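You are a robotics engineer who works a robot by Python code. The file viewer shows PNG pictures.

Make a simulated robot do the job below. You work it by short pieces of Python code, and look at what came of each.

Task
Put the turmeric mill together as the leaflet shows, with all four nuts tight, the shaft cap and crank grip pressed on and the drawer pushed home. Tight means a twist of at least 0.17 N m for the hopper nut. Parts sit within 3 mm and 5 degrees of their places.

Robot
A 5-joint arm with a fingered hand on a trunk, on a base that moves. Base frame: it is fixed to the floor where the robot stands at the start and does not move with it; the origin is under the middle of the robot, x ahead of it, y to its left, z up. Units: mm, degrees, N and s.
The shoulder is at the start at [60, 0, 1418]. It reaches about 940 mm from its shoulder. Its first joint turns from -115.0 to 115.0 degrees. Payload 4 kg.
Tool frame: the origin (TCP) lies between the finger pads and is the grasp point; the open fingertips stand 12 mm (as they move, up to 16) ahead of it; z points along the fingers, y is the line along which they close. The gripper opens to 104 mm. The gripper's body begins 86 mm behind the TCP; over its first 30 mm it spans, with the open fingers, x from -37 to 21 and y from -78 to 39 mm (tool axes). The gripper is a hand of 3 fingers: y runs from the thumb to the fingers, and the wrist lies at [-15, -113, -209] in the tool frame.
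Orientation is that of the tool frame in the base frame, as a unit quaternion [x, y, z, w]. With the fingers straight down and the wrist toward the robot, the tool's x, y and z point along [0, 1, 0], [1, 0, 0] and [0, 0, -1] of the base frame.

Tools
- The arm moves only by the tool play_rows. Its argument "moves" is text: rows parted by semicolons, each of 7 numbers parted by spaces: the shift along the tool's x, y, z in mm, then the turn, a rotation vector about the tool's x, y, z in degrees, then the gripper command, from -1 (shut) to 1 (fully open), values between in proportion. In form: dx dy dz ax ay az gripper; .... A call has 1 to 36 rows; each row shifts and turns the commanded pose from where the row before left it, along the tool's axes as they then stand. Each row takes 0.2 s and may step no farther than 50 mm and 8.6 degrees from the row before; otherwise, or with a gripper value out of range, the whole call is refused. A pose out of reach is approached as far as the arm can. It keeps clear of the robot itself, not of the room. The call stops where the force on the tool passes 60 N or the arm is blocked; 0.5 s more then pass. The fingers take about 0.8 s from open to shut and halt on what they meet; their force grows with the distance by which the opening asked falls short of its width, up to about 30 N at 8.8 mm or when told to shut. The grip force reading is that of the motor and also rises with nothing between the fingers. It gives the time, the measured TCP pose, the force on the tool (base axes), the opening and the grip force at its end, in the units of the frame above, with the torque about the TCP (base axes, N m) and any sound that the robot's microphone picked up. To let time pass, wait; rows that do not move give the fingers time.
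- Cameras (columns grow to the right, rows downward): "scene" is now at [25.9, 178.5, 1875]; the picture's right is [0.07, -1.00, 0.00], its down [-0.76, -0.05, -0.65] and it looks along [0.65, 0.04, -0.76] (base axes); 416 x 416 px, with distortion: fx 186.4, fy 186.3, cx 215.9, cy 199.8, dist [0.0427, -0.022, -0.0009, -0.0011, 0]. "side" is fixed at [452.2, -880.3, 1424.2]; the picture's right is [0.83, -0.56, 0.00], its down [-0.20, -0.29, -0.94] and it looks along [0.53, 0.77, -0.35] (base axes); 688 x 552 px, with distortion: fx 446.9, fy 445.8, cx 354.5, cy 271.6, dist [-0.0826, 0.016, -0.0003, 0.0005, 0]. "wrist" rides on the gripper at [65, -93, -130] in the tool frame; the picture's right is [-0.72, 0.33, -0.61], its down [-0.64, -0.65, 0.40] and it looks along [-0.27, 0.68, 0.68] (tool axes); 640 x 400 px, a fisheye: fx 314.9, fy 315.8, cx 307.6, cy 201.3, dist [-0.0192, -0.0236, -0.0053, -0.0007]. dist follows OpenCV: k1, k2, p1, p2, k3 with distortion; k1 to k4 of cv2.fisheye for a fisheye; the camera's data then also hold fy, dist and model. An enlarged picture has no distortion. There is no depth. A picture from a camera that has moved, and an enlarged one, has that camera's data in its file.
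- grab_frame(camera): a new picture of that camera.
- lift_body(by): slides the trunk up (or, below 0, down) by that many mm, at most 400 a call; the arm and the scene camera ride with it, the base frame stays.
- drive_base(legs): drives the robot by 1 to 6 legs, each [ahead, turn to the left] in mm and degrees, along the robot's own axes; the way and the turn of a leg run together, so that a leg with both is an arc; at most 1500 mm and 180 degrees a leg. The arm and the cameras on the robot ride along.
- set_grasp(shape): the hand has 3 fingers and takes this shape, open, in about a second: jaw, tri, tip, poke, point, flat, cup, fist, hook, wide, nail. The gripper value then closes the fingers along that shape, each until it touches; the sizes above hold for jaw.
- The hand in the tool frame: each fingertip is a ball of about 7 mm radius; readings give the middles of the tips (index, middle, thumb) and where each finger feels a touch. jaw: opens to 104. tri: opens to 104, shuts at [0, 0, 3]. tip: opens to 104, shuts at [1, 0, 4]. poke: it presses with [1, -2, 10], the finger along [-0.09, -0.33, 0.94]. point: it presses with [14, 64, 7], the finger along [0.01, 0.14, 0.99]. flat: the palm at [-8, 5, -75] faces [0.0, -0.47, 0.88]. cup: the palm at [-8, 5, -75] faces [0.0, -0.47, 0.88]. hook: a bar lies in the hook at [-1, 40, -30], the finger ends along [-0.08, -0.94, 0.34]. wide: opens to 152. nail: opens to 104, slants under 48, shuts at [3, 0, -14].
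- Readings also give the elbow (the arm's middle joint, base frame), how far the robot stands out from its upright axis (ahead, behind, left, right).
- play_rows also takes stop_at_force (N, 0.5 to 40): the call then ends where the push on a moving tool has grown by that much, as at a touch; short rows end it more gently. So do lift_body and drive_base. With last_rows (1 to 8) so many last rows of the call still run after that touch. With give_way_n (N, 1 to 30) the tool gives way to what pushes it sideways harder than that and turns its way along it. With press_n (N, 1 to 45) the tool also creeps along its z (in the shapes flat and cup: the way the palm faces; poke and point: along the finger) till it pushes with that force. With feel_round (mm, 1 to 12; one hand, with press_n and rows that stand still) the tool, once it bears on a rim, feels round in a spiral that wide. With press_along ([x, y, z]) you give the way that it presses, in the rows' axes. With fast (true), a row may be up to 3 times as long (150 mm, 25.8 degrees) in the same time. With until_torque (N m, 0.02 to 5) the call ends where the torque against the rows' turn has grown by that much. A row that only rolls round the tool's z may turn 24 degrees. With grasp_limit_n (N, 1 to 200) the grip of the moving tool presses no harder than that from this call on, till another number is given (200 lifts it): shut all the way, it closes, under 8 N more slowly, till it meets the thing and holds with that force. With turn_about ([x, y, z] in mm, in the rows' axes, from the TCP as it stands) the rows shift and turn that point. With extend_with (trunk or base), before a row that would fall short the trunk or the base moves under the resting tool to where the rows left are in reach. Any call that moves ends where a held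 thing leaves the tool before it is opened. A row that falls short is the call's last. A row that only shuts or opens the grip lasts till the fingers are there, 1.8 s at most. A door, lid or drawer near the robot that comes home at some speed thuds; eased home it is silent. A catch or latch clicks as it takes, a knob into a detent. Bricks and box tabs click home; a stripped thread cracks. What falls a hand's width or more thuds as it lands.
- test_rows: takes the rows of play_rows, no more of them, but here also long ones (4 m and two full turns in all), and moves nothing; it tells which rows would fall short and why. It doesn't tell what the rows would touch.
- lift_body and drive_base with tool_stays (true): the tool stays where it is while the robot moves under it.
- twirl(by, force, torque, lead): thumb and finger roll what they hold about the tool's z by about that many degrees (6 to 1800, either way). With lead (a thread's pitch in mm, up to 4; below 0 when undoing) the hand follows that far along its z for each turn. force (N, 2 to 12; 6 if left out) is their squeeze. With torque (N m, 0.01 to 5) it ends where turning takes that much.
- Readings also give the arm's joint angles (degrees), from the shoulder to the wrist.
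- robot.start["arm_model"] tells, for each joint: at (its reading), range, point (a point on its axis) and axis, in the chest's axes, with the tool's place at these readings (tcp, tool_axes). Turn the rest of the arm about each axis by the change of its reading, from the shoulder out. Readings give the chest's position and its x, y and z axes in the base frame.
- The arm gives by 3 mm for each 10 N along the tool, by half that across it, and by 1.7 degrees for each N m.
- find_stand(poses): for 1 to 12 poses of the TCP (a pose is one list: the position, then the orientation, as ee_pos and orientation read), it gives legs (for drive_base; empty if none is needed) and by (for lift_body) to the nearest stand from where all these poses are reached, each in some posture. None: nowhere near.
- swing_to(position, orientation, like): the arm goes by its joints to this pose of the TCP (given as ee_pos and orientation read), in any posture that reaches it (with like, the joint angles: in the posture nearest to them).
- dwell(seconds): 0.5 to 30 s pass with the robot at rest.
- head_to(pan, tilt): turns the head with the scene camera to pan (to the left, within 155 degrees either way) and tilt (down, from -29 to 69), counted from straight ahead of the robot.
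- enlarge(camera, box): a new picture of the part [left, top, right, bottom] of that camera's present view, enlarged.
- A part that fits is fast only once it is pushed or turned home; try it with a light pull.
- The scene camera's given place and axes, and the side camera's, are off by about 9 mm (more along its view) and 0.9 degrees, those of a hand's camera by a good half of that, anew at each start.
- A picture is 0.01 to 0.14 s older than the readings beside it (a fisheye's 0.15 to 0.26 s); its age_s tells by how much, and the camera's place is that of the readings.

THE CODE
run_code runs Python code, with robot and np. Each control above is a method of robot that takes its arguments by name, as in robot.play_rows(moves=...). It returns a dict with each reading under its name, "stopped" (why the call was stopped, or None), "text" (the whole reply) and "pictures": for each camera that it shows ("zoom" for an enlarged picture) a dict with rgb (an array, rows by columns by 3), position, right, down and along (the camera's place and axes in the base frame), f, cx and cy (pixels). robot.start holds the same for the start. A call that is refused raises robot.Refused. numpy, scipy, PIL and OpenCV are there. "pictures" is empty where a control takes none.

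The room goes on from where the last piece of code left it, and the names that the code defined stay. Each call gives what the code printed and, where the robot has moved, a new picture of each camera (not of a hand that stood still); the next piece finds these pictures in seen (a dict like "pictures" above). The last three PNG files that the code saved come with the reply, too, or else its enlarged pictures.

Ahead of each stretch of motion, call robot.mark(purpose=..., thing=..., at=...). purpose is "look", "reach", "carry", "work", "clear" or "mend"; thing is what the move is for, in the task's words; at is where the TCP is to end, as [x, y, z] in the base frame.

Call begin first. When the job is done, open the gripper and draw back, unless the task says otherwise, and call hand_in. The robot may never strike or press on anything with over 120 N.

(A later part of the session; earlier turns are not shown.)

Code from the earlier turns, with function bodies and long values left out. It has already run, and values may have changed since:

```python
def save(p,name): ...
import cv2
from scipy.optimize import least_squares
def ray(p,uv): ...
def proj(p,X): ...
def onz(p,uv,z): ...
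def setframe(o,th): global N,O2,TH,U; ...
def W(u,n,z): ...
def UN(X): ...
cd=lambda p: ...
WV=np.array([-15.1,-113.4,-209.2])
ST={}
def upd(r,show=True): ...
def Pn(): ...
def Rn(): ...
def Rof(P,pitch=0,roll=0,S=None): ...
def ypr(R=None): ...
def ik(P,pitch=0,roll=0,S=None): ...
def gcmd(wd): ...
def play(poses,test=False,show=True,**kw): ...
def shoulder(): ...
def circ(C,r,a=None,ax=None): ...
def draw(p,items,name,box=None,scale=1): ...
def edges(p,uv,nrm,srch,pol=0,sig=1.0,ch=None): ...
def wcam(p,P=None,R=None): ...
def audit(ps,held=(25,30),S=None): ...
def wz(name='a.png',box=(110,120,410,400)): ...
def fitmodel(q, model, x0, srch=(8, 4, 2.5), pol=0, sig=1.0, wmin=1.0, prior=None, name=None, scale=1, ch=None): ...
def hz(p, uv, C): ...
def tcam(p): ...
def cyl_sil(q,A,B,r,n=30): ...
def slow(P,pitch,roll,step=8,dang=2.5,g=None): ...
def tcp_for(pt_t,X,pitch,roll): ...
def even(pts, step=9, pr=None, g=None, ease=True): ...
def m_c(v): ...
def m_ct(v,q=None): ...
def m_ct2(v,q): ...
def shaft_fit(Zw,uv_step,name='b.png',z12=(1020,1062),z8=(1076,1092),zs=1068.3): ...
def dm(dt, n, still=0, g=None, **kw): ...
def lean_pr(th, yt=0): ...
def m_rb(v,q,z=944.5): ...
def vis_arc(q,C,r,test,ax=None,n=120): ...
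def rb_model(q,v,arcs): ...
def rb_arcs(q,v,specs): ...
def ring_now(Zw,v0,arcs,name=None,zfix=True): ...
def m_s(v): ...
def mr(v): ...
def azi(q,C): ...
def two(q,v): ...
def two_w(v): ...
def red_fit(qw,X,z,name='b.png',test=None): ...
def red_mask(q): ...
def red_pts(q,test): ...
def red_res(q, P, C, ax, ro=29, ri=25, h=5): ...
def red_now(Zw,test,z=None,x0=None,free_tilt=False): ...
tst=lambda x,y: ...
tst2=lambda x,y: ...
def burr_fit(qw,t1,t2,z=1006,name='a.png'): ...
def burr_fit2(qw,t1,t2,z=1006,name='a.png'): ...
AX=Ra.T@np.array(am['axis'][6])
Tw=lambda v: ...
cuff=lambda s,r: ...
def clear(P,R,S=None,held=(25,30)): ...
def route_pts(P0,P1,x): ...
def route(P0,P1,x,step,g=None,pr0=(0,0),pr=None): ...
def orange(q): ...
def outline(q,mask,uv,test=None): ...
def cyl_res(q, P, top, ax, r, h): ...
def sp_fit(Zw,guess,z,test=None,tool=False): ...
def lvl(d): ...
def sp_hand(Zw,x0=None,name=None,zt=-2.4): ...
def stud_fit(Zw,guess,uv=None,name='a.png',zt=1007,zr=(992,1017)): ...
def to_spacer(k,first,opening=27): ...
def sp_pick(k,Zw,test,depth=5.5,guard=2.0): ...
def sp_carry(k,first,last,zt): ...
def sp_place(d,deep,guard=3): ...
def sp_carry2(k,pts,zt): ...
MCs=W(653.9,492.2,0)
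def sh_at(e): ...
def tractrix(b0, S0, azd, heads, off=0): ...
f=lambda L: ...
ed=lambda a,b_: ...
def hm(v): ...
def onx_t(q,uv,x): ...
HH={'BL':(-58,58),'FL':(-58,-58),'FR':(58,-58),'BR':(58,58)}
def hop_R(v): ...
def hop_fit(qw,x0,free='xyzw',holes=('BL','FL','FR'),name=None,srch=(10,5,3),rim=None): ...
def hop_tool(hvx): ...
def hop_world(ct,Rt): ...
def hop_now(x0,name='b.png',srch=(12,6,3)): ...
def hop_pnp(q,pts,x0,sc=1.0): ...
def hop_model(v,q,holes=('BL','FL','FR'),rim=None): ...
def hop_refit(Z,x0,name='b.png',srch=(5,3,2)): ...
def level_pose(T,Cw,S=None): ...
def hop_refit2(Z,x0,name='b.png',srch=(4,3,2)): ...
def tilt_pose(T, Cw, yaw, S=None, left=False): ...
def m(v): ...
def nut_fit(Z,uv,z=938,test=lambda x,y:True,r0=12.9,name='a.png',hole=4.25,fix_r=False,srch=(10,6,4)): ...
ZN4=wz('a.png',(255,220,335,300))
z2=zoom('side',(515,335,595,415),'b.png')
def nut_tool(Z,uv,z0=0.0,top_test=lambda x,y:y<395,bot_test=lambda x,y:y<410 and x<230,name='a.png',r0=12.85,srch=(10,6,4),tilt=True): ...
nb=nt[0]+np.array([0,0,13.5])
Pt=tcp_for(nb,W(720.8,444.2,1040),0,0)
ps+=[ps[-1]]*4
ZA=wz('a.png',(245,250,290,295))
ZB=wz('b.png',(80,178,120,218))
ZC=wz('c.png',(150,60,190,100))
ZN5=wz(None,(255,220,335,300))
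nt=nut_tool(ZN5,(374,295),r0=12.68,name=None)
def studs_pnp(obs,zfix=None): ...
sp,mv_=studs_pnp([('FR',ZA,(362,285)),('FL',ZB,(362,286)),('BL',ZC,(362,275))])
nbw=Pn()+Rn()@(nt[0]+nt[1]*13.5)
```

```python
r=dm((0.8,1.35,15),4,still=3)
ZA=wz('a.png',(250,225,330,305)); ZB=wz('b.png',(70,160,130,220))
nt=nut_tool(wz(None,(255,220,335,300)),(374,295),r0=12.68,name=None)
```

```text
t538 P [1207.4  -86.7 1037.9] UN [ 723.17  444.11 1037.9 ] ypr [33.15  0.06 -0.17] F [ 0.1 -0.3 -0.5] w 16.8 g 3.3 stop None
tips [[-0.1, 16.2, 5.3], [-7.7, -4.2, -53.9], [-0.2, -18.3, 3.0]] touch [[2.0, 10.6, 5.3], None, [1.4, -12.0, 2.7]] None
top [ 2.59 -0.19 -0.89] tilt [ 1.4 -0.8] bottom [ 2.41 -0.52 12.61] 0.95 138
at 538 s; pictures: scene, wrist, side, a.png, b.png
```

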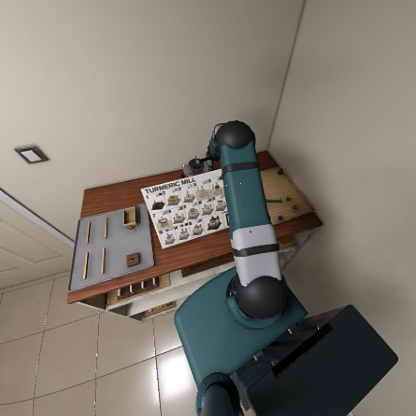

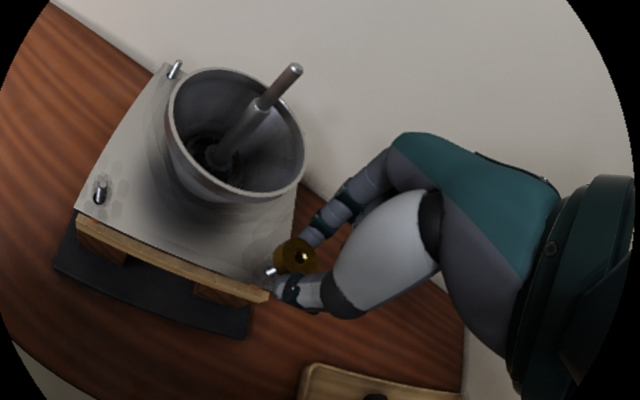

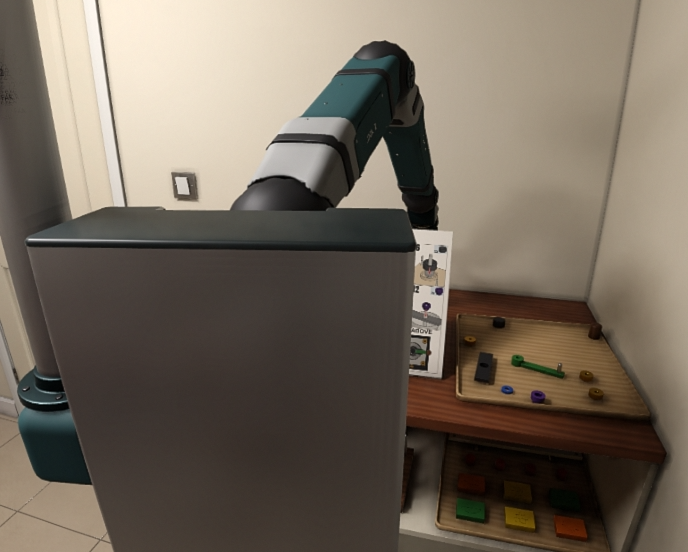

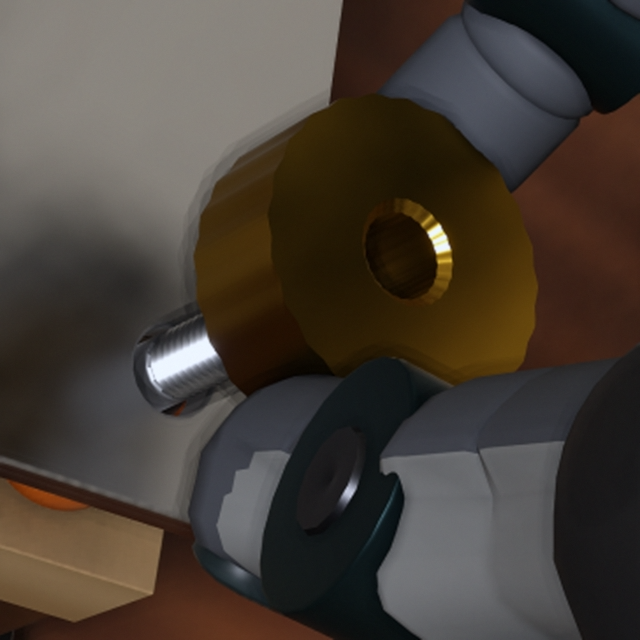

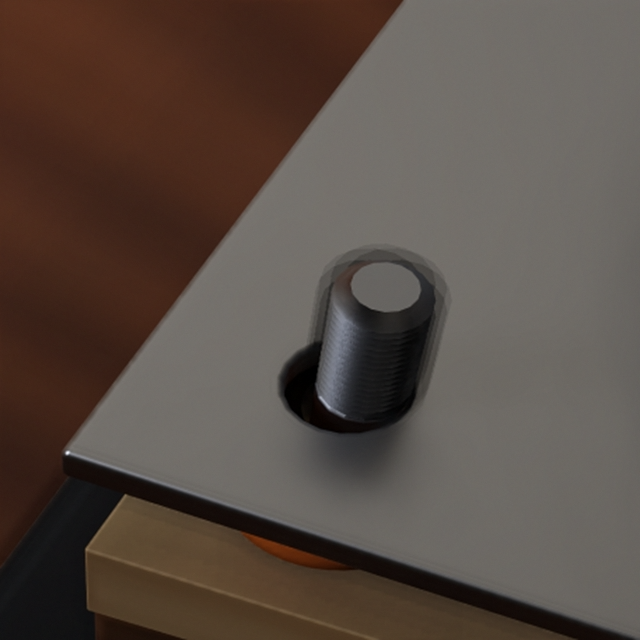

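```python
W0=robot.grab_frame(camera='wrist')['pictures']['wrist']
def zat(X,half=20,name=None):
    uv=proj(wcam(W0),X); x0=float(np.clip(uv[0]-half,0,640-2*half)); y0=float(np.clip(uv[1]-half,0,400-2*half))
    return wz(name,(x0,y0,x0+2*half,y0+2*half))
def tipfit(X,name=None):
    Z=zat(X,20); q=wcam(Z); g=cv2.GaussianBlur(cv2.cvtColor(np.asarray(Z['rgb']).astype(np.uint8),cv2.COLOR_RGB2GRAY).astype(float),(0,0),1.5)
    gy,gx=np.gradient(g); best=None; a=np.linspace(0,360,40,endpoint=False)
    from scipy.ndimage import map_coordinates as mc
    def score(c):
        C=np.r_[c,X[2]]; L=[circ(C,2.03,a)]+cyl_sil(q,C-[0,0,1.5],C-[0,0,12],3.0,10); s=0
        for l in L:
            uv=proj(q,l); tg=np.gradient(uv,axis=0); tg/=np.linalg.norm(tg,axis=1)[:,None]
            s+=np.sqrt(np.abs(mc(gx,uv.T[::-1],order=1)*tg[:,1]-mc(gy,uv.T[::-1],order=1)*tg[:,0])).sum()
        uv=proj(q,np.vstack([circ(C,r_,a[::4]) for r_ in (.5,1.1,1.6)])); s-=3*mc(g,uv.T[::-1],order=1).std()
        return s
    c=X[:2].copy()
    for st,n_ in ((.4,10),(.1,4)):
        G=[c+np.array([i,j])*st for i in range(-n_,n_+1) for j in range(-n_,n_+1)]; c=G[int(np.argmax([score(p) for p in G]))]
    C=np.r_[c,X[2]]
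    if name: draw(q,[circ(C,2.03),np.vstack(cyl_sil(q,C-[0,0,1.5],C-[0,0,12],3.0,10))],name)
    return Z,proj(q,C)
oFL=tipfit(sp['FL'],'b.png'); oBL=tipfit(sp['BL'],'c.png')
sp2,m2=studs_pnp([('FL',*oFL),('BL',*oBL)])
def stud_of(v,k):
    a=np.radians(v[3]); ex=U*np.cos(a)+N*np.sin(a); return v[:3]+ex*HH[k][0]+np.cross([0,0,1],ex)*HH[k][1]
nbw=Pn()+Rn()@(nt[0]+nt[1]*13.5)
print(lvl(stud_of(m2,'FR')-nbw))
q=wcam(ZA); X=stud_of(m2,'FR'); draw(q,[np.vstack(cyl_sil(q,X-[0,0,16],X-[0,0,5],3,20)),circ(X-[0,0,16],3),circ(np.r_[nbw[:2],X[2]-16],3)],'a.png')
```

```text
mill [ 653.24  490.97 1023.35] 9.96 [-0.01  0.01  0.01 -0.01 -0.07]
[ 0.32 -0.1   1.93]
at 538 s; pictures: b.png, c.png, a.png
```

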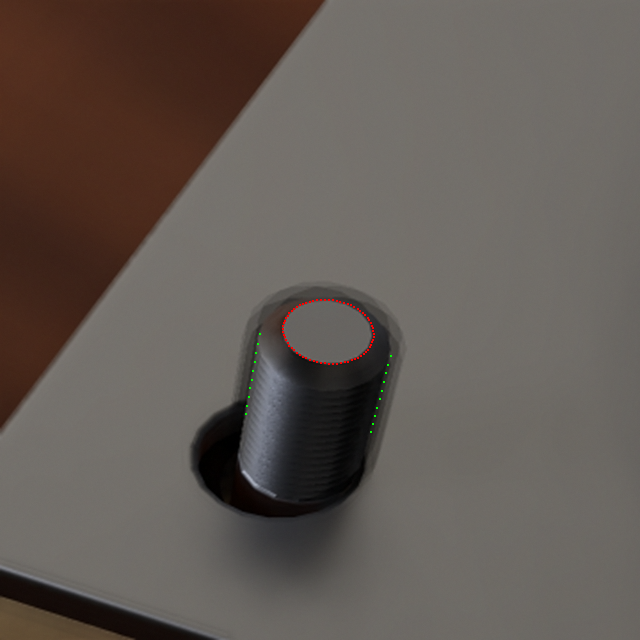

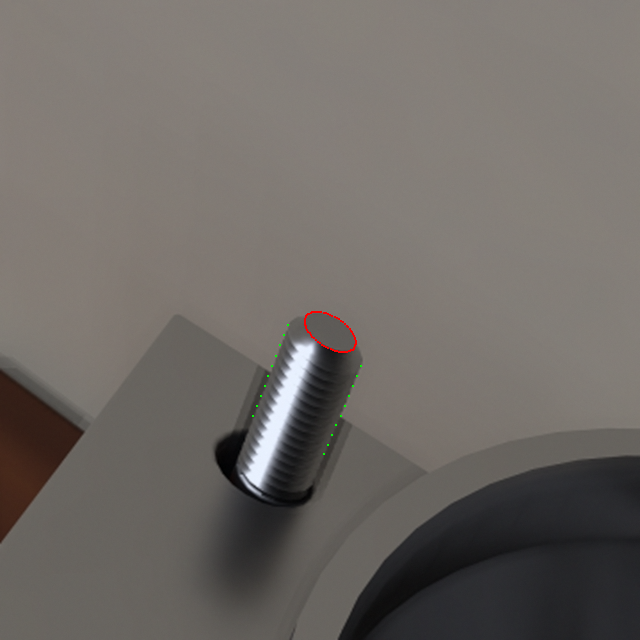

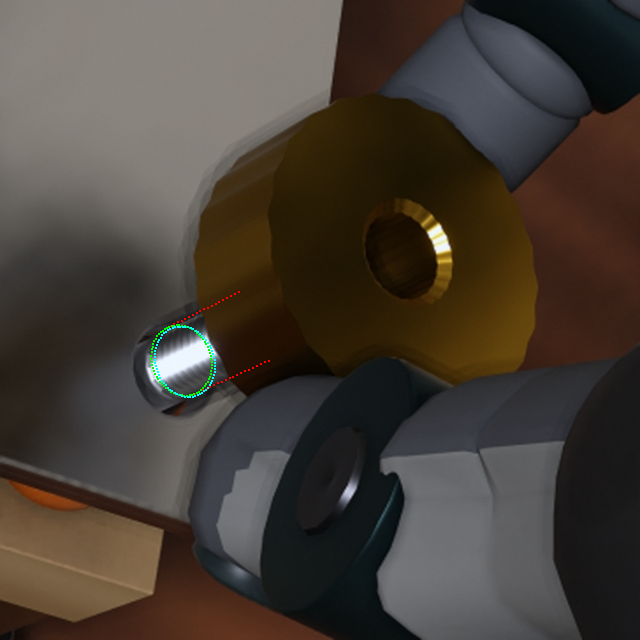

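```python
r=dm((0.2,0,8),8,still=2,stop_at_force=1.8); print(r.get('mean force'))
ZA=wz('a.png',(250,225,330,305))
nt=nut_tool(wz(None,(255,220,335,300)),(374,295),r0=12.68,name=None)
oFL=tipfit(sp['FL']); oBL=tipfit(sp['BL'])
sp2,m2=studs_pnp([('FL',*oFL),('BL',*oBL)])
nbw=Pn()+Rn()@(nt[0]+nt[1]*13.5)
print(lvl(stud_of(m2,'FR')-nbw))
```

```text
t540 P [1207.9  -85.3 1028.9] UN [ 722.44  445.41 1028.9 ] ypr [33.15  0.06 -0.17] F [ 0.6 -0.4 -0.2] w 16.8 g 3.7 stop None
tips [[-0.1, 16.2, 5.3], [-7.7, -4.2, -53.9], [-0.2, -18.3, 3.0]] touch [[2.6, 11.0, 4.9], None, [2.2, -12.5, 2.4]] None
[0.13, -0.16, -0.15]
top [ 2.69 -0.24 -0.88] tilt [ 1.3 -1.6] bottom [ 2.32 -0.56 12.61] 0.88 139
mill [ 652.71  491.42 1022.43] 9.93 [-0.01  0.01  0.01 -0.01 -0.08]
[ 0.13 -0.92 -6.14]
at 540 s; pictures: scene, wrist, side, a.png
```

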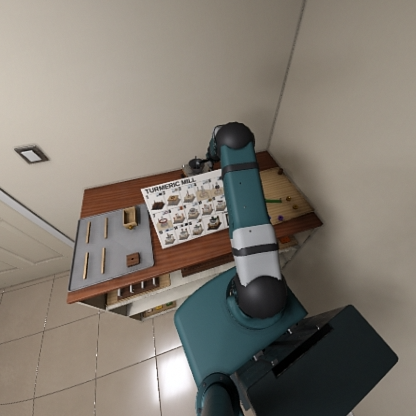

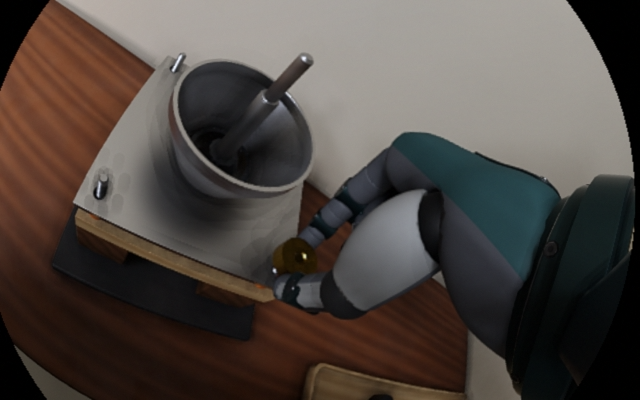

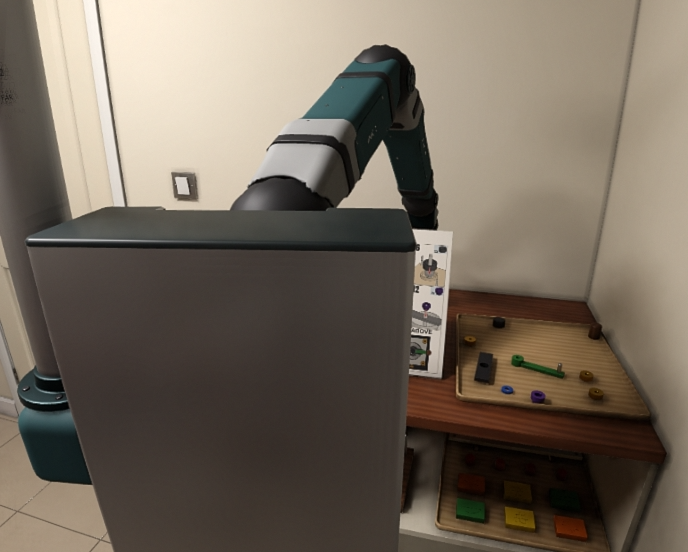

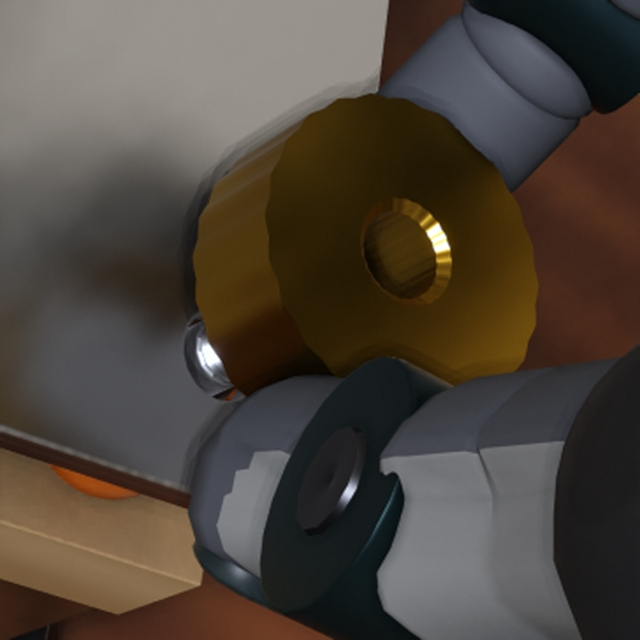

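```python
r=dm((0,-0.3,11),11,still=2,stop_at_force=1.8); print(r.get('mean force'))
ZA=wz('a.png',(250,225,330,305))
nt=nut_tool(wz(None,(255,220,335,300)),(374,295),r0=12.68,name=None)
oFL=tipfit(sp['FL']); oBL=tipfit(sp['BL'])
sp2,m2=studs_pnp([('FL',*oFL),('BL',*oBL)])
nbw=Pn()+Rn()@(nt[0]+nt[1]*13.5)
print(lvl(stud_of(m2,'FR')-nbw))
```

```text
t542 P [1208.8  -86.5 1021.9] UN [ 723.94  445.3  1021.9 ] ypr [33.05  0.06 -0.17] F [-0.9 -1.1 -1.1] w 16.5 g 3.2 stop stopped in row 9: the force on the tool changed by as much as was asked; the commanded pose now lies on the row's line, as far along as the tool got
tips [[-0.1, 16.2, 5.3], [-7.7, -4.2, -53.9], [-0.2, -18.3, 3.0]] touch [[2.0, 10.7, 5.1], None, [1.9, -13.0, 2.4]] None
None
top [ 2.4  -0.15 -0.32] tilt [0.2 0.1] bottom [ 2.43 -0.2  13.18] 0.97 137
mill [ 653.56  491.67 1022.76] 9.85 [-0.01  0.01  0.01 -0.01 -0.11]
[  0.76  -1.12 -14.04]
at 542 s; pictures: scene, wrist, side, a.png
```

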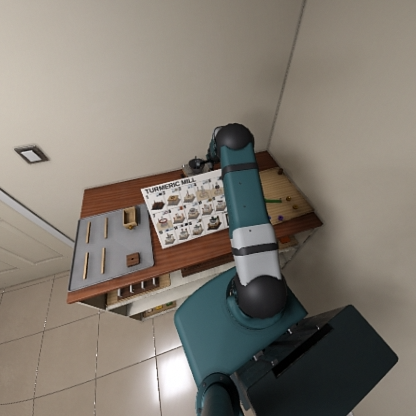

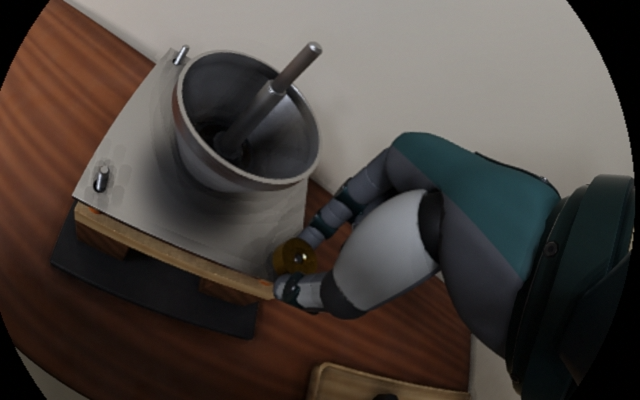

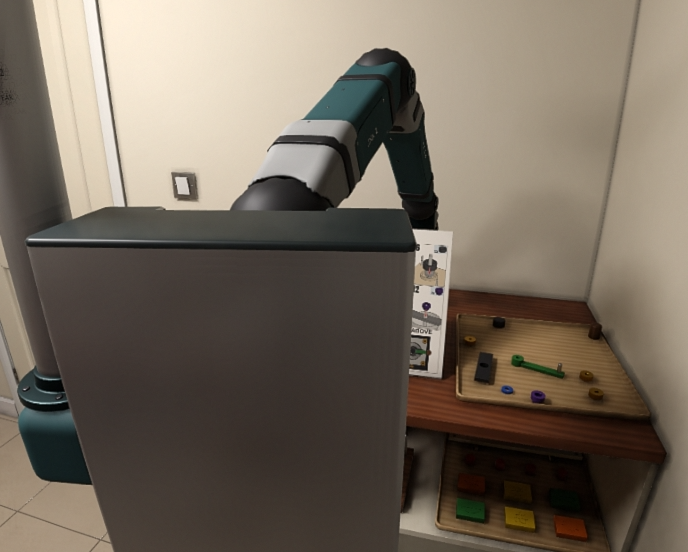

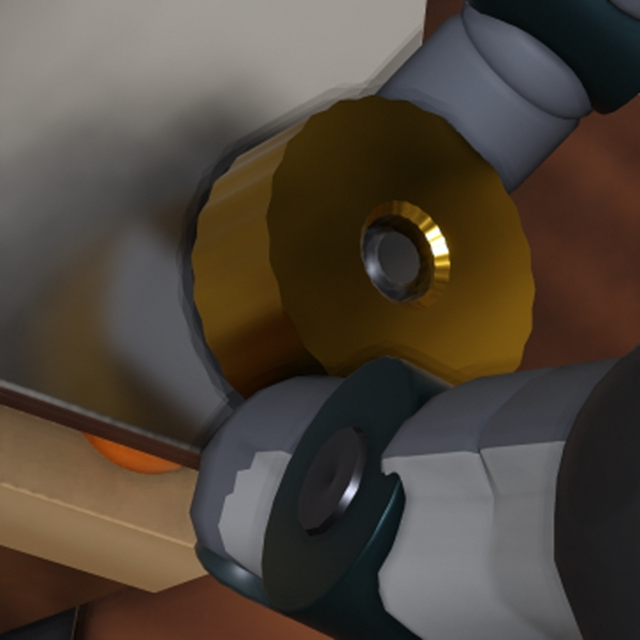

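```python
robot.mark(purpose='work',thing='brass nut',at=[float(a) for a in Pn()-[0,0,3]])
r=upd(robot.twirl(by=540,force=6,torque=0.22,lead=1.0)); print(r['text'])
ZA=wz('a.png',(250,225,330,305))
```

```text
t570 P [1207.9  -85.4 1021. ] UN [ 722.52  445.34 1021.  ] ypr [33.15  0.06 -0.17] F [-0.5  0.3 -0.1] w 23.6 g 0.0 stop None
time_s: 570.4
ee_pos: [1207.9, -85.4, 1021.0]
orientation: [0.475, 0.88, 0.0, 0.001]
wrist_force: [-0.5, 0.3, -0.1]
torque: [-0.01, 0.01, 0.02]
width: 23.6
grasp_force: 0.0
shape: tip
fingertips: [[6.7, 20.1, 4.9], [-7.4, -3.5, -45.6], [-5.9, -21.9, 3.7]]
joint angles: [19.9, 55.5, 0.0, 81.4, 0.0, 6.1, -0.2]
elbow: [896.8, -307.4, 1465.2]
trunk travel left (down, up): [-815.0, 175.0]
robot x, y, heading: [605.6, -518.8, 52.9]
stands out: [756.0, 286.0, 326.0, 326.0]
chest position: [606.8, -519.8, 1301.6]
chest axes: [[0.6023, 0.7983, 0.0], [-0.7983, 0.6023, 0.0], [0.0, 0.0, 1.0]]
head pan, tilt: [-30.0, 52.0]
fingers rolled: 538.0
strokes: 14
at 570 s; pictures: scene, wrist, side, a.png
```

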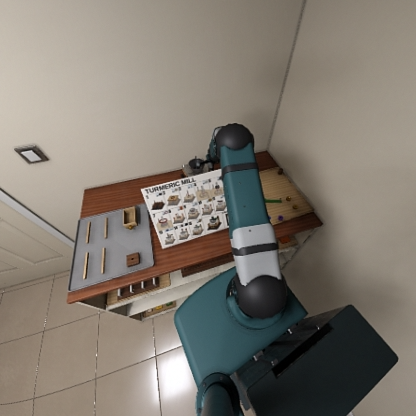

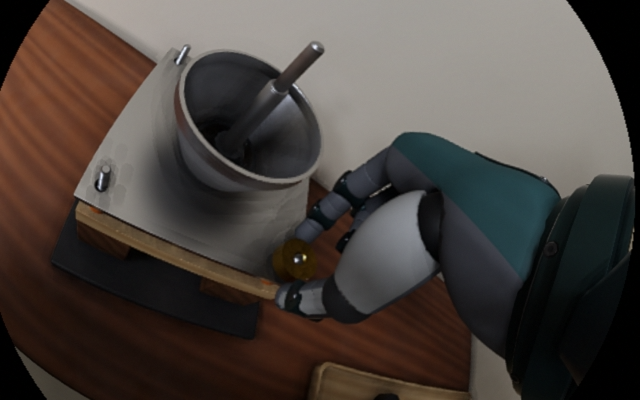

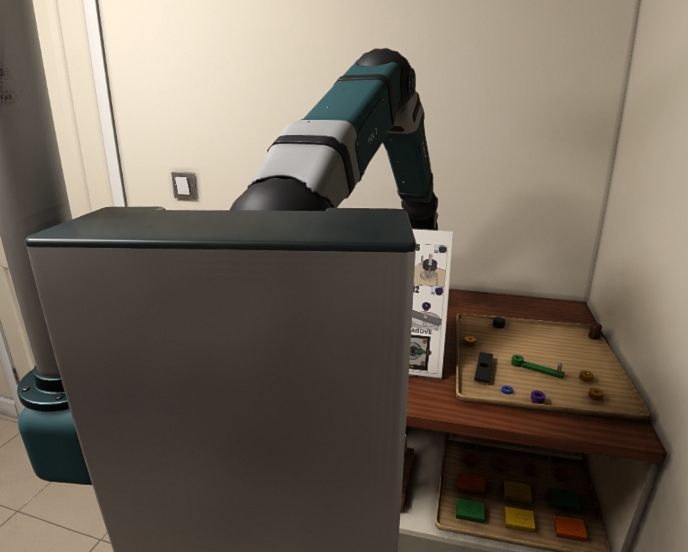

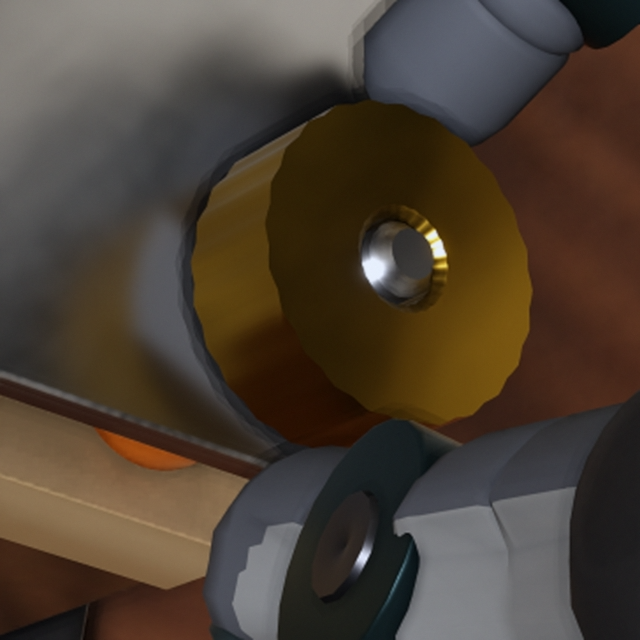

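```python
def protr(Z,uv_hole,uv_tip,top_test=lambda x,y:y<410,bot_test=lambda x,y:y<420 and x<260,name=None):
    nt=nut_tool(Z,uv_hole,r0=12.68,name=name,top_test=top_test,bot_test=bot_test,tilt=False)
    q=tcam(Z); d=ray(q,np.array(uv_tip,float)); o=q['position']; C=nt[0]; t=((C[:2]-o[:2])@d[:2])/(d[:2]@d[:2]); X=o+t*d
    print('stud over nut top %.2f'%(C[2]-X[2])); return nt
nt=protr(ZA,(403,258),(410,252))
r=upd(robot.twirl(by=900,force=6,torque=0.22,lead=1.0)); print(r['text'][-300:],r['fingertips'],r.get('heard'))
ZA=wz('a.png',(250,225,330,305))
```

```text
top [1.79 0.55 1.14] tilt [0. 0.] bottom [ 1.79  0.55 14.64] 0.91 162
stud over nut top 0.97
t620 P [1206.4  -82.5 1020.8] UN [ 719.35  446.12 1020.8 ] ypr [33.34  0.   -2.81] F [ 0.8 -0.3  0.3] w 39.9 g 0.0 stop it turns too hard, or the strokes slip, at about 0.03 N m
]
stands out: [763.0, 286.0, 326.0, 326.0]
chest position: [606.7, -519.7, 1301.6]
chest axes: [[0.6023, 0.7983, 0.0], [-0.7983, 0.6023, -0.0002], [-0.0001, 0.0001, 1.0]]
head pan, tilt: [-30.0, 52.0]
fingers rolled: 335.0
strokes: 9
stopped: it turns too hard, or the strokes slip, at about 0.03 N m [[0.2, 27.5, 4.3], [-8.1, -3.5, -46.8], [-0.6, -27.6, 2.4]] None
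at 620 s; pictures: scene, wrist, side, a.png
```

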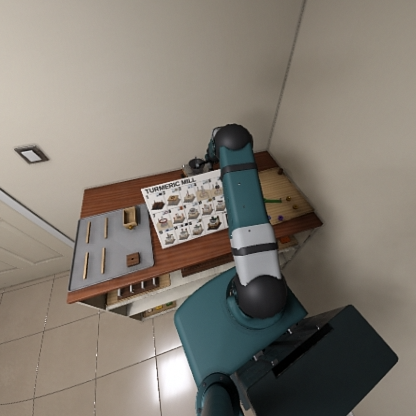

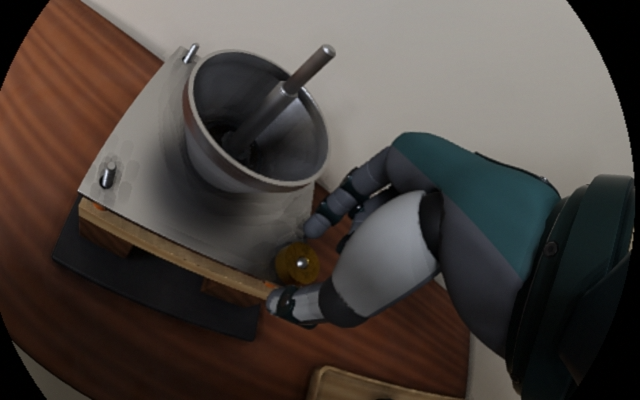

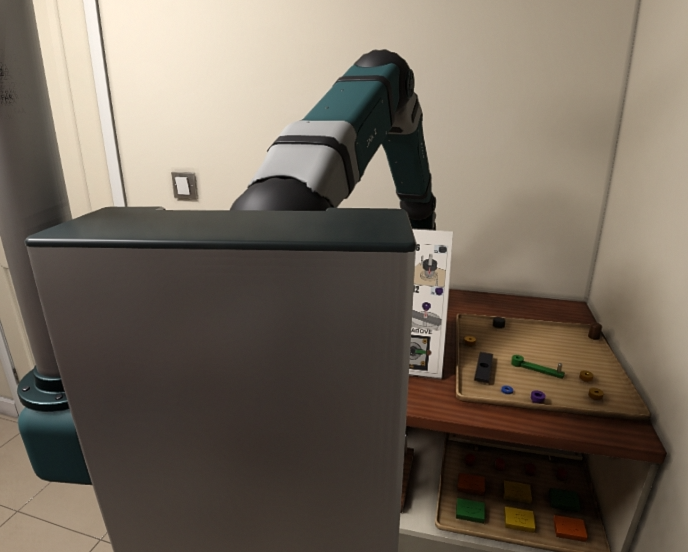

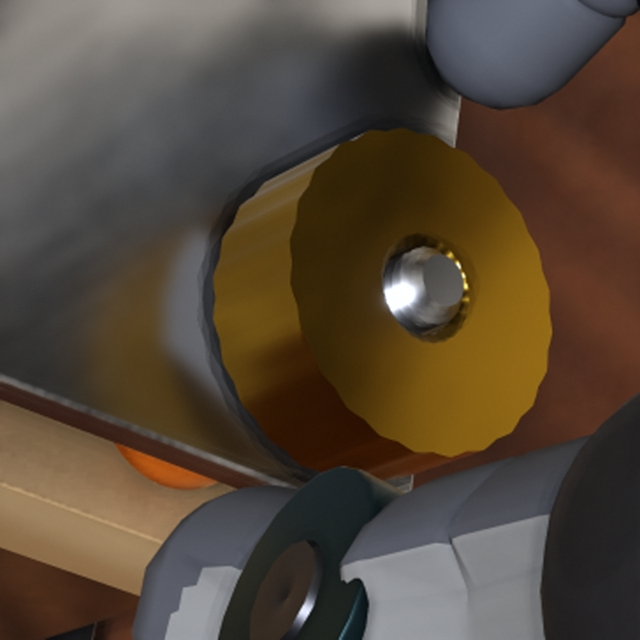

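```python
print('AX',AX,'WV',WV)
def nut_world(Z,uv,z0,top_test=lambda x,y:True,bot_test=lambda x,y:True,name='a.png',r0=12.68,srch=(10,6,4),fixz=False):
    q=wcam(Z,*Z['T']); C=onz(q,np.array(uv,float),z0); a0=azi(q,C)
    at=vis_arc(q,C,r0,top_test); ab=vis_arc(q,C-[0,0,10],r0,bot_test); ab=[a[np.abs((a-a0+180)%360-180)<80] for a in ab]; ab=[a for a in ab if len(a)>3]
    def m(v):
        c=np.r_[v[:2],z0 if fixz else v[2]]; return [circ(c,r0,a) for a in at]+[circ(c-[0,0,10],r0,a) for a in ab]
    v,e,n=fitmodel(q,m,C,srch=srch,sig=1.3,name=name); c=np.r_[v[:2],z0 if fixz else v[2]]
    print('nut top',UN(c),e,n,'tool',(Z['T'][1].T@(c-Z['T'][0])).round(2)); return c
def knurl(Z,C,test=lambda x,y:True,r0=12.68):
    q=wcam(Z,*Z['T']); a=np.linspace(0,360,720,endpoint=False); uv=proj(q,circ(C,r0,a)); uo=proj(q,circ(C,r0+1,a)); nr=uo-uv; sc=np.linalg.norm(nr,axis=1); nr/=sc[:,None]
    E,w=edges(q,uv,nr,7,0,1.0,None); d=((E-uv)*nr).sum(1)/sc; ok=np.array([bool(test(*p)) for p in uv])&(w>1)&(np.abs(d)<.5)
    amp={n:np.mean((d[ok]-d[ok].mean())*np.exp(1j*n*np.radians(a[ok]))) for n in range(12,40)}; n=max(amp,key=lambda k:abs(amp[k]))
    return n,round(abs(amp[n]),3),round(np.degrees(np.angle(amp[n]))/n,2),amp
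cN=nut_world(ZA,(430,287),1020.5,bot_test=lambda x,y:y<460)
print(knurl(ZA,cN)[:3]); print('tip',hz(wcam(ZA),np.array([444,280.]),cN))
oFL=tipfit(sp['FL']); oBL=tipfit(sp['BL'])
sp2,m2=studs_pnp([('FL',*oFL),('BL',*oBL)]); print(UN(stud_of(m2,'FR')))
for th in (-15,-10,-5,0,5,10,15,20,25):
    pr=lean_pr(th); P=tcp_for(np.array([2,-.5,4]),cN-[0,0,4.5],*pr); R=Rof(P,*pr); print(th,pr.round(1),'yaw of y',np.degrees(np.arctan2(-R[:,1]@U,R[:,1]@N)).round(1),clear(P,R,None,(0,0)))
```

```text
AX [0.  0.6 0.8] WV [ -15.1 -113.4 -209.2]
nut top [ 719.99  445.32 1020.22] 0.82 156 tool [-0.7  -0.73  0.6 ]
(24, np.float64(0.056), np.float64(0.62))
tip (np.float64(1022.5), -0.0)
mill [ 651.18  490.63 1021.84] 10.7 [ 0.02 -0.01 -0.02  0.01  0.15]
[ 718.94  444.41 1021.84]
-15 [  2.5 -24. ] yaw of y 12.5 (25.4, 'wrist')
-10 [  1.1 -16.3] yaw of y 6.0 (30.2, 'wrist')
-5 [ 0.3 -8.3] yaw of y -0.8 (31.8, 'wrist')
0 [0. 0.] yaw of y -7.9 (30.2, 'wrist')
5 [0.3 8.3] yaw of y -15.0 (25.5, 'wrist')
10 [ 1.1 16.3] yaw of y -21.7 (17.8, 'wrist')
15 [ 2.5 24. ] yaw of y -28.0 (7.7, 'wrist')
20 [ 4.4 31.2] yaw of y -33.8 (-4.4, 'wrist')
25 [ 6.6 37.8] yaw of y -38.9 (-18.1, 'wrist')
at 620 s; pictures: a.png
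```

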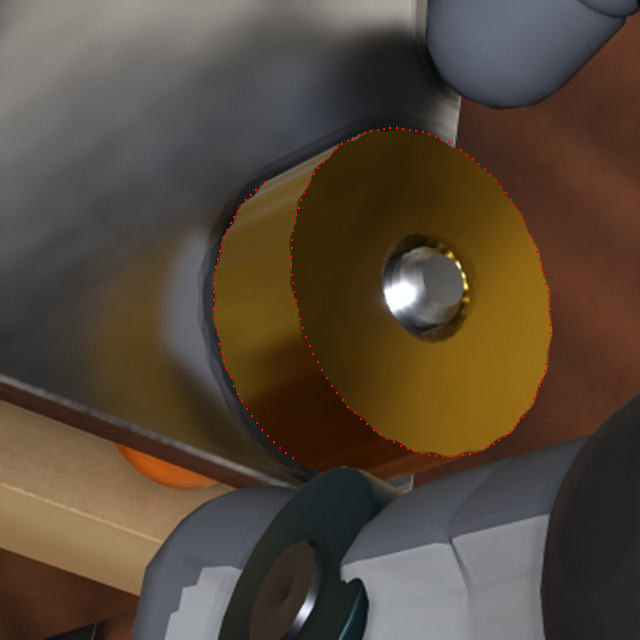

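```python
Zf=wz('a.png',(260,110,480,330))
P4,R4=ZN4['T']; qs=cd(z2)
def tool_from_side(uv,x):
    d=R4.T@ray(qs,np.array(uv,float)); o=R4.T@(qs['position']-(P4-[0,0,2.3])); return o,d
save(z2,'b.png')
q=tcam(Zf)
def onx(uv,x):
    d=ray(q,np.array(uv,float)); o=q['position']; return (o+d*(x-o[0])/d[0]).round(1)
print(ST['fingertips']); draw(q,[np.array(ST['fingertips'])],'a.png',scale=1.3)
o,d=tool_from_side((300,200),0); print(o.round(),d.round(2))
```

```text
[[0.2, 27.5, 4.3], [-8.1, -3.5, -46.8], [-0.6, -27.6, 2.4]]
[-441. -675. -455.] [0.48 0.73 0.49]
at 620 s; pictures: b.png, a.png
```

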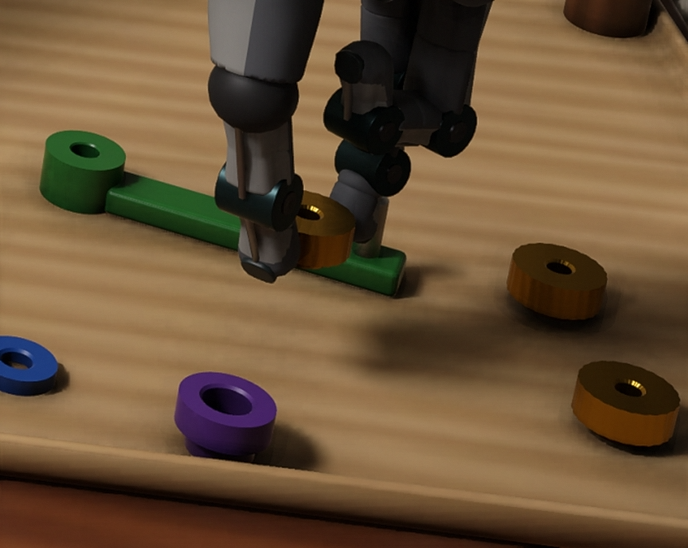

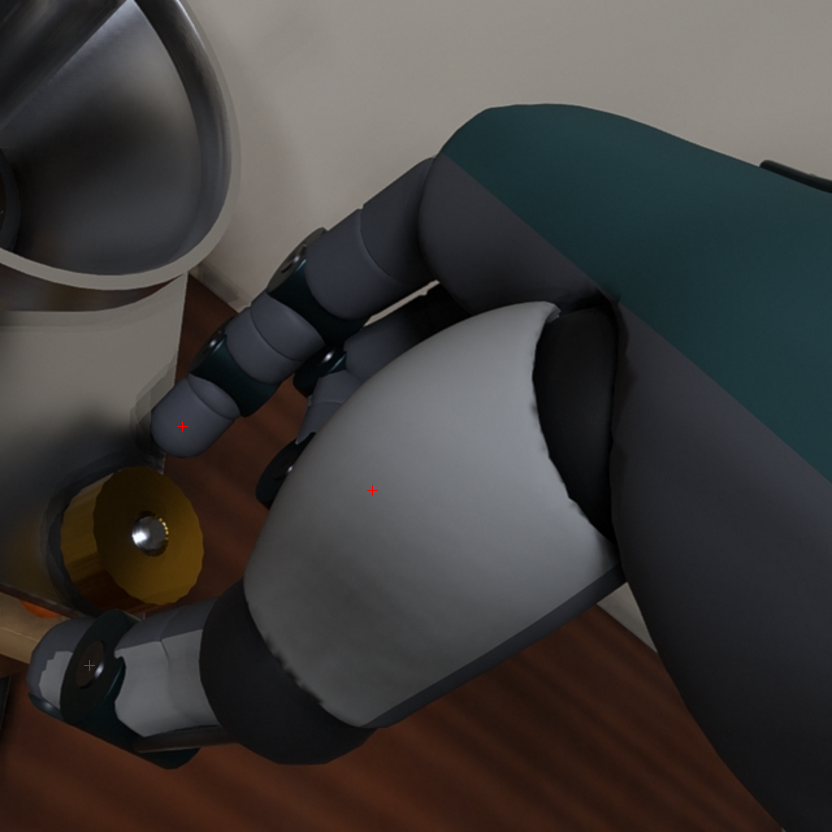

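```python
for nm,uv,x in (('iDIP',(211,348),11),('iPIP',(293,262),13.5),('tIP',(90,662),10),('tMCP',(290,665),0),('mPIP',(330,357),-1),('mDIP',(290,472),0),('iMCP',(480,200),10)):
    print(nm,onx(np.array(uv)/1.3,x))
# side picture: shift so that the thumb tip reading matches
uvt=proj(qs,P4+R4@np.array([-.2,-18.3,3.0])); print(uvt)
off=np.array([268,249])-uvt
def onx_s(uv,y=None,x=None):
    d=R4.T@ray(qs,np.array(uv,float)-off); o=R4.T@(qs['position']-P4); k=0 if y is None else 1; v=x if y is None else y
    return (o+d*(v-o[k])/d[k]).round(1)
for nm,uv,x in (('iDIP',(372,168),1.5),('tIP',(260,200),0),('tMCP',(253,97),0),('mPIP pin',(456,133),-20),('mDIP pin',(387,130),-18),('mtip',(363,67),-7.7),('itip',(357,222),0)):
    print(nm,onx_s(uv,x=x))
print('scale px/mm',np.linalg.norm(proj(qs,P4+R4@np.array([8.3,-5.5,0]))-proj(qs,P4))/10)
```

```text
iDIP [ 11.   28.6 -16.2]
iPIP [ 13.5  36.  -38. ]
tIP [ 10.  -38.2 -18.9]
tMCP [  0.  -38.8 -49. ]
mPIP [ -1.   25.5 -36.5]
mDIP [  0.   -2.3 -36.8]
iMCP [ 10.   25.5 -76.4]
[261.73 238.02]
iDIP [ 1.5 25.8 -9.2]
tIP [  0.  -25.4 -15. ]
tMCP [  0.  -36.1 -50.7]
mPIP pin [-20.   27.4 -31.3]
mDIP pin [-18.   -1.5 -39.6]
mtip [ -7.7  -1.5 -54.2]
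itip [ 0.  21.   6.5]
scale px/mm 3.86292959579973
at 620 s; pictures: none, as the robot has not moved
```

```python
MC=W(653.4,491.4,1006.7)
def hop_dist(X):
    r=np.hypot(*(X[:,:2]-MC[:2]).T); z=X[:,2]
    prof=np.array([[30,1006.7],[46,1044],[46,1053],[43.5,1053]]); best=np.full(len(X),1e9)
    for a,b_ in list(zip(prof[:-1],prof[1:]))+[(np.array([6,1020.]),np.array([6,1069.])),(np.array([4,1069.]),np.array([4,1101.5]))]:
        p=np.c_[r,z]-a; d=b_-a; t=np.clip(p@d/(d@d),0,1); best=np.minimum(best,np.linalg.norm(p-t[:,None]*d,axis=1))
    return best
def hand_pts(op=0,sx=0):
    ch={'index':[(0+sx,16+op,5,7.5),(1.5+sx*.8,22+op*.8,-14,10),(3+sx*.5,33+op*.4,-37,11),(6,28,-76,14)],
        'thumb':[(0-sx,-18-op,3,8),(0-sx*.8,-28-op*.8,-17,11),(0-sx*.4,-37-op*.3,-50,12),(0,-35,-85,17)],
        'middle':[(-9,-2,-38,11),(-10,27,-35,11),(-11,28,-76,13)]}
    return {k:np.vstack([np.linspace(a,b_,8) for a,b_ in zip(np.array(v[:-1],float),np.array(v[1:],float))]) for k,v in ch.items()}
def hop_clear(P,R,op=0,sx=0):
    d={k:(hop_dist(P+v[:,:3]@R.T)-v[:,3]).min() for k,v in hand_pts(op,sx).items()}; k=min(d,key=d.get); return round(float(d[k]),1),k
GP=np.array([1.8,-.7,3.8])
def wr_pose(C,th,S=None):
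    pr=lean_pr(th); P=np.array(C,float)
    for _ in range(4): P=np.array(C)-Rof(P,*pr,S)@GP
    return P,Rof(P,*pr,S)
SN={k:stud_of(np.r_[MC[:2],1015.8,10.0],k) for k in HH}
S=shoulder()
for du in (0,100,200):
  print('shoulder +',du)
  for k in ('FR','BL','FL','BR'):
    out=[]
    for th in (-20,-15,-10,-5,0,5,10,15,20):
        try:
            P,R=wr_pose(SN[k],th,S+U*du); out.append('%d: h%.0f%s l%.0f D%.0f'%(th,hop_clear(P,R,2)[0],hop_clear(P,R,2)[1][0],clear(P,R,S+U*du,(0,0))[0],ik(P,*lean_pr(th),S+U*du)[1]))
        except Exception as e: out.append('%d: x'%th)
    P,R=wr_pose(SN[k],0,S+U*du)
    print(k,' | '.join(out),'twirl',hop_clear(P,R,3,6.5),hop_clear(P,R,3,-6.5))
```

```text
shoulder + 0
FR -20: h-10i l17 D563 | -15: h-6i l25 D569 | -10: h0i l30 D574 | -5: h8i l31 D576 | 0: h15i l30 D575 | 5: h23i l25 D572 | 10: h28i l17 D566 | 15: h33i l7 D559 | 20: h37i l-5 D551 twirl (11.8, 'index') (18.3, 'index')
BL -20: h4t l60 D654 | -15: h5t l63 D660 | -10: h6t l64 D665 | -5: h7t l65 D667 | 0: h8t l64 D666 | 5: h8t l63 D663 | 10: h9m l61 D657 | 15: h5m l57 D650 | 20: h1m l50 D642 twirl (3.9, 'thumb') (11.2, 'thumb')
FL -20: h19m l3 D540 | -15: h13m l11 D546 | -10: h7m l16 D550 | -5: h1m l18 D552 | 0: h-4m l18 D552 | 5: h-6m l13 D549 | 10: h-7m l6 D543 | 15: h-9i l-3 D536 | 20: h-9i l-15 D528 twirl (-3.6, 'middle') (-3.6, 'middle')
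BR -20: h-1t l56 D674 | -15: h0t l56 D680 | -10: h0t l54 D685 | -5: h-0t l53 D687 | 0: h-0t l53 D686 | 5: h-1t l54 D683 | 10: h-2t l54 D678 | 15: h-4t l52 D670 | 20: h-5t l48 D662 twirl (1.9, 'thumb') (-3.5, 'thumb')
shoulder + 100
FR -20: h-10i l16 D559 | -15: h-8i l24 D565 | -10: h-4i l29 D570 | -5: h3i l31 D572 | 0: h10i l30 D571 | 5: h18i l26 D568 | 10: h24i l19 D562 | 15: h29i l9 D555 | 20: h34i l-3 D547 twirl (7.0, 'index') (13.3, 'index')
BL -20: h1t l54 D667 | -15: h2t l56 D674 | -10: h3t l56 D678 | -5: h3t l56 D680 | 0: h4t l56 D680 | 5: h4t l56 D677 | 10: h4t l55 D671 | 15: h4t l53 D664 | 20: h2m l48 D655 twirl (0.3, 'thumb') (7.0, 'thumb')
FL -20: h23m l4 D552 | -15: h17m l12 D559 | -10: h10m l18 D563 | -5: h4m l21 D565 | 0: h-2m l20 D565 | 5: h-6m l17 D561 | 10: h-8m l10 D556 | 15: h-8m l1 D549 | 20: h-10i l-10 D540 twirl (-1.5, 'middle') (-1.5, 'middle')
BR -20: h3t l56 D673 | -15: h4t l56 D679 | -10: h4t l55 D684 | -5: h4t l54 D686 | 0: h3t l54 D685 | 5: h2t l55 D682 | 10: h1t l55 D677 | 15: h-0t l53 D669 | 20: h-1t l49 D661 twirl (5.8, 'thumb') (-0.4, 'thumb')
shoulder + 200
FR -20: h-11i l16 D569 | -15: h-9i l25 D576 | -10: h-6i l30 D580 | -5: h-1i l33 D582 | 0: h6i l33 D581 | 5: h13i l29 D578 | 10: h20i l22 D573 | 15: h26i l13 D566 | 20: h30i l1 D557 twirl (2.5, 'index') (8.4, 'index')
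BL -20: h-3t l33 D693 | -15: h-2t l-999 D699 | -10: h-1t l-999 D704 | -5: h-0t l-999 D706 | 0: h0t l-999 D705 | 5: h1t l-999 D702 | 10: h1t l27 D697 | 15: h0t l36 D689 | 20: h-0t l36 D681 twirl (-2.9, 'thumb') (3.3, 'thumb')
FL -20: h27m l7 D579 | -15: h21m l15 D586 | -10: h14m l20 D590 | -5: h7m l24 D592 | 0: h1m l25 D591 | 5: h-4m l22 D588 | 10: h-8m l16 D583 | 15: h-10m l7 D576 | 20: h-10m l-4 D567 twirl (1.2, 'middle') (1.2, 'middle')
BR -20: h7t l46 D684 | -15: h7t l44 D691 | -10: h8t l38 D695 | -5: h7t l32 D697 | 0: h7t l34 D697 | 5: h6t l40 D694 | 10: h5t l45 D688 | 15: h4t l46 D681 | 20: h3t l45 D672 twirl (9.9, 'thumb') (3.1, 'thumb')
at 620 s; pictures: none, as the robot has not moved
```

```python
def wr_pose(C,th,S=None,yt=2.0):
    pr=lean_pr(th,yt); P=np.array(C,float)
    for _ in range(4): P=np.array(C)-Rof(P,*pr,S)@GP
    return P,Rof(P,*pr,S)
CG=np.r_[(cN[:2]*.6+stud_of(m2,'FR')[:2]*.4),cN[2]-4.2]
P,R=wr_pose(CG,-6); print(UN(P),ypr(R),R[2],hop_clear(P,R,5))
ps=slow(P,*ypr(R)[1:],step=3,dang=2.5,g=gcmd(34)); ps+=[ps[-1]]*3
r=play(ps); print(r['fingertips'],r.get('mean force'))
ZA=wz('a.png',(250,225,330,305))
```

```text
[ 720.96  445.52 1020.01] [33.74  2.4  -9.48] [-0.1   0.03 -0.99] (5.5, 'index')
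t622 P [1207.1  -84.4 1019.5] UN [ 721.24  445.4  1019.5 ] ypr [33.68  2.22 -9.46] F [-0.4  1.  -0.2] w 35.6 g 0.1 stop None
[[1.2, 23.7, 4.0], [-8.1, -3.5, -46.8], [-0.3, -25.4, 2.8]] [-0.18, 0.34, -0.1]
at 622 s; pictures: scene, wrist, side, a.png
```

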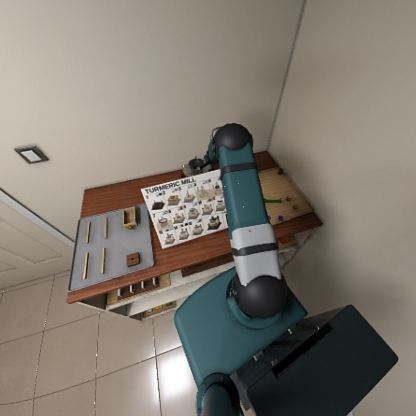

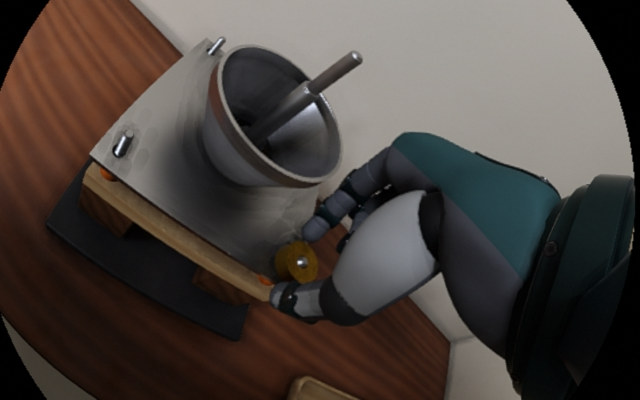

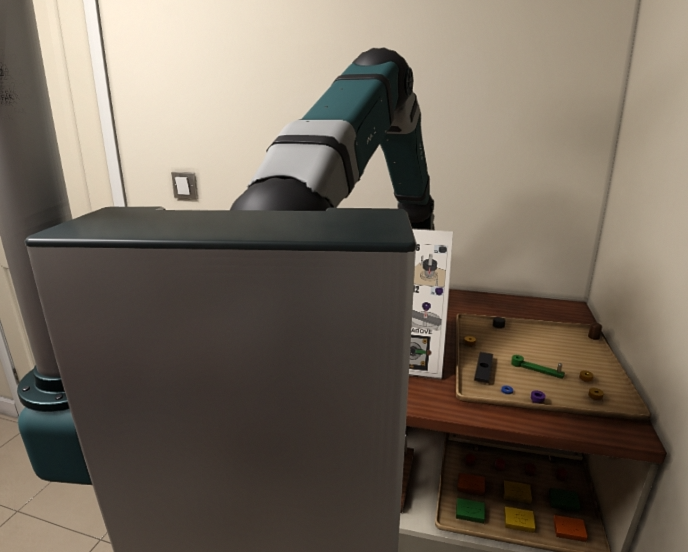

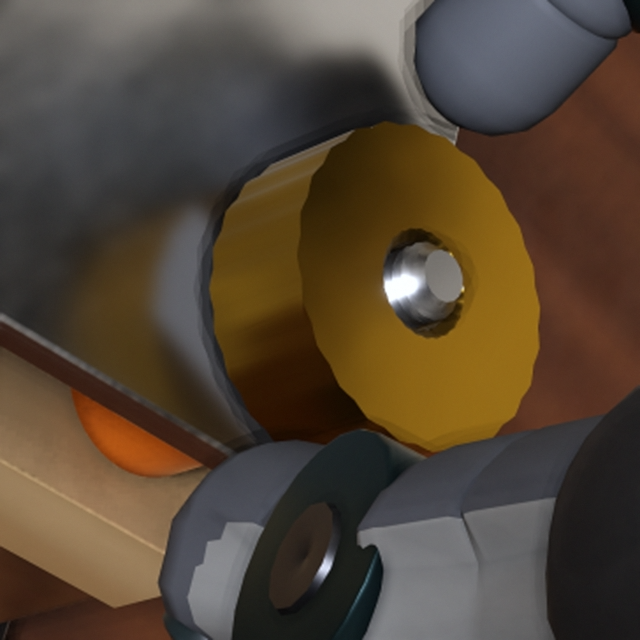

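```python
cN=nut_world(ZA,(425,282),1020.2,top_test=lambda x,y:y<435,bot_test=lambda x,y:y<430)
print('grip point in tool',(Rn().T@(cN-[0,0,4.2]-Pn())).round(2)); k0=knurl(ZA,cN,lambda x,y:y<435); print(k0[:3],np.degrees(np.angle(k0[3][24]))/24)
```

```text
nut top [ 721.73  444.99 1018.85] 0.8 139 tool [-0.42 -0.43  0.68]
grip point in tool [ 0.01 -0.57  4.86]
(24, np.float64(0.055), np.float64(-0.64)) -0.6377996292169295
at 622 s; pictures: a.png
```

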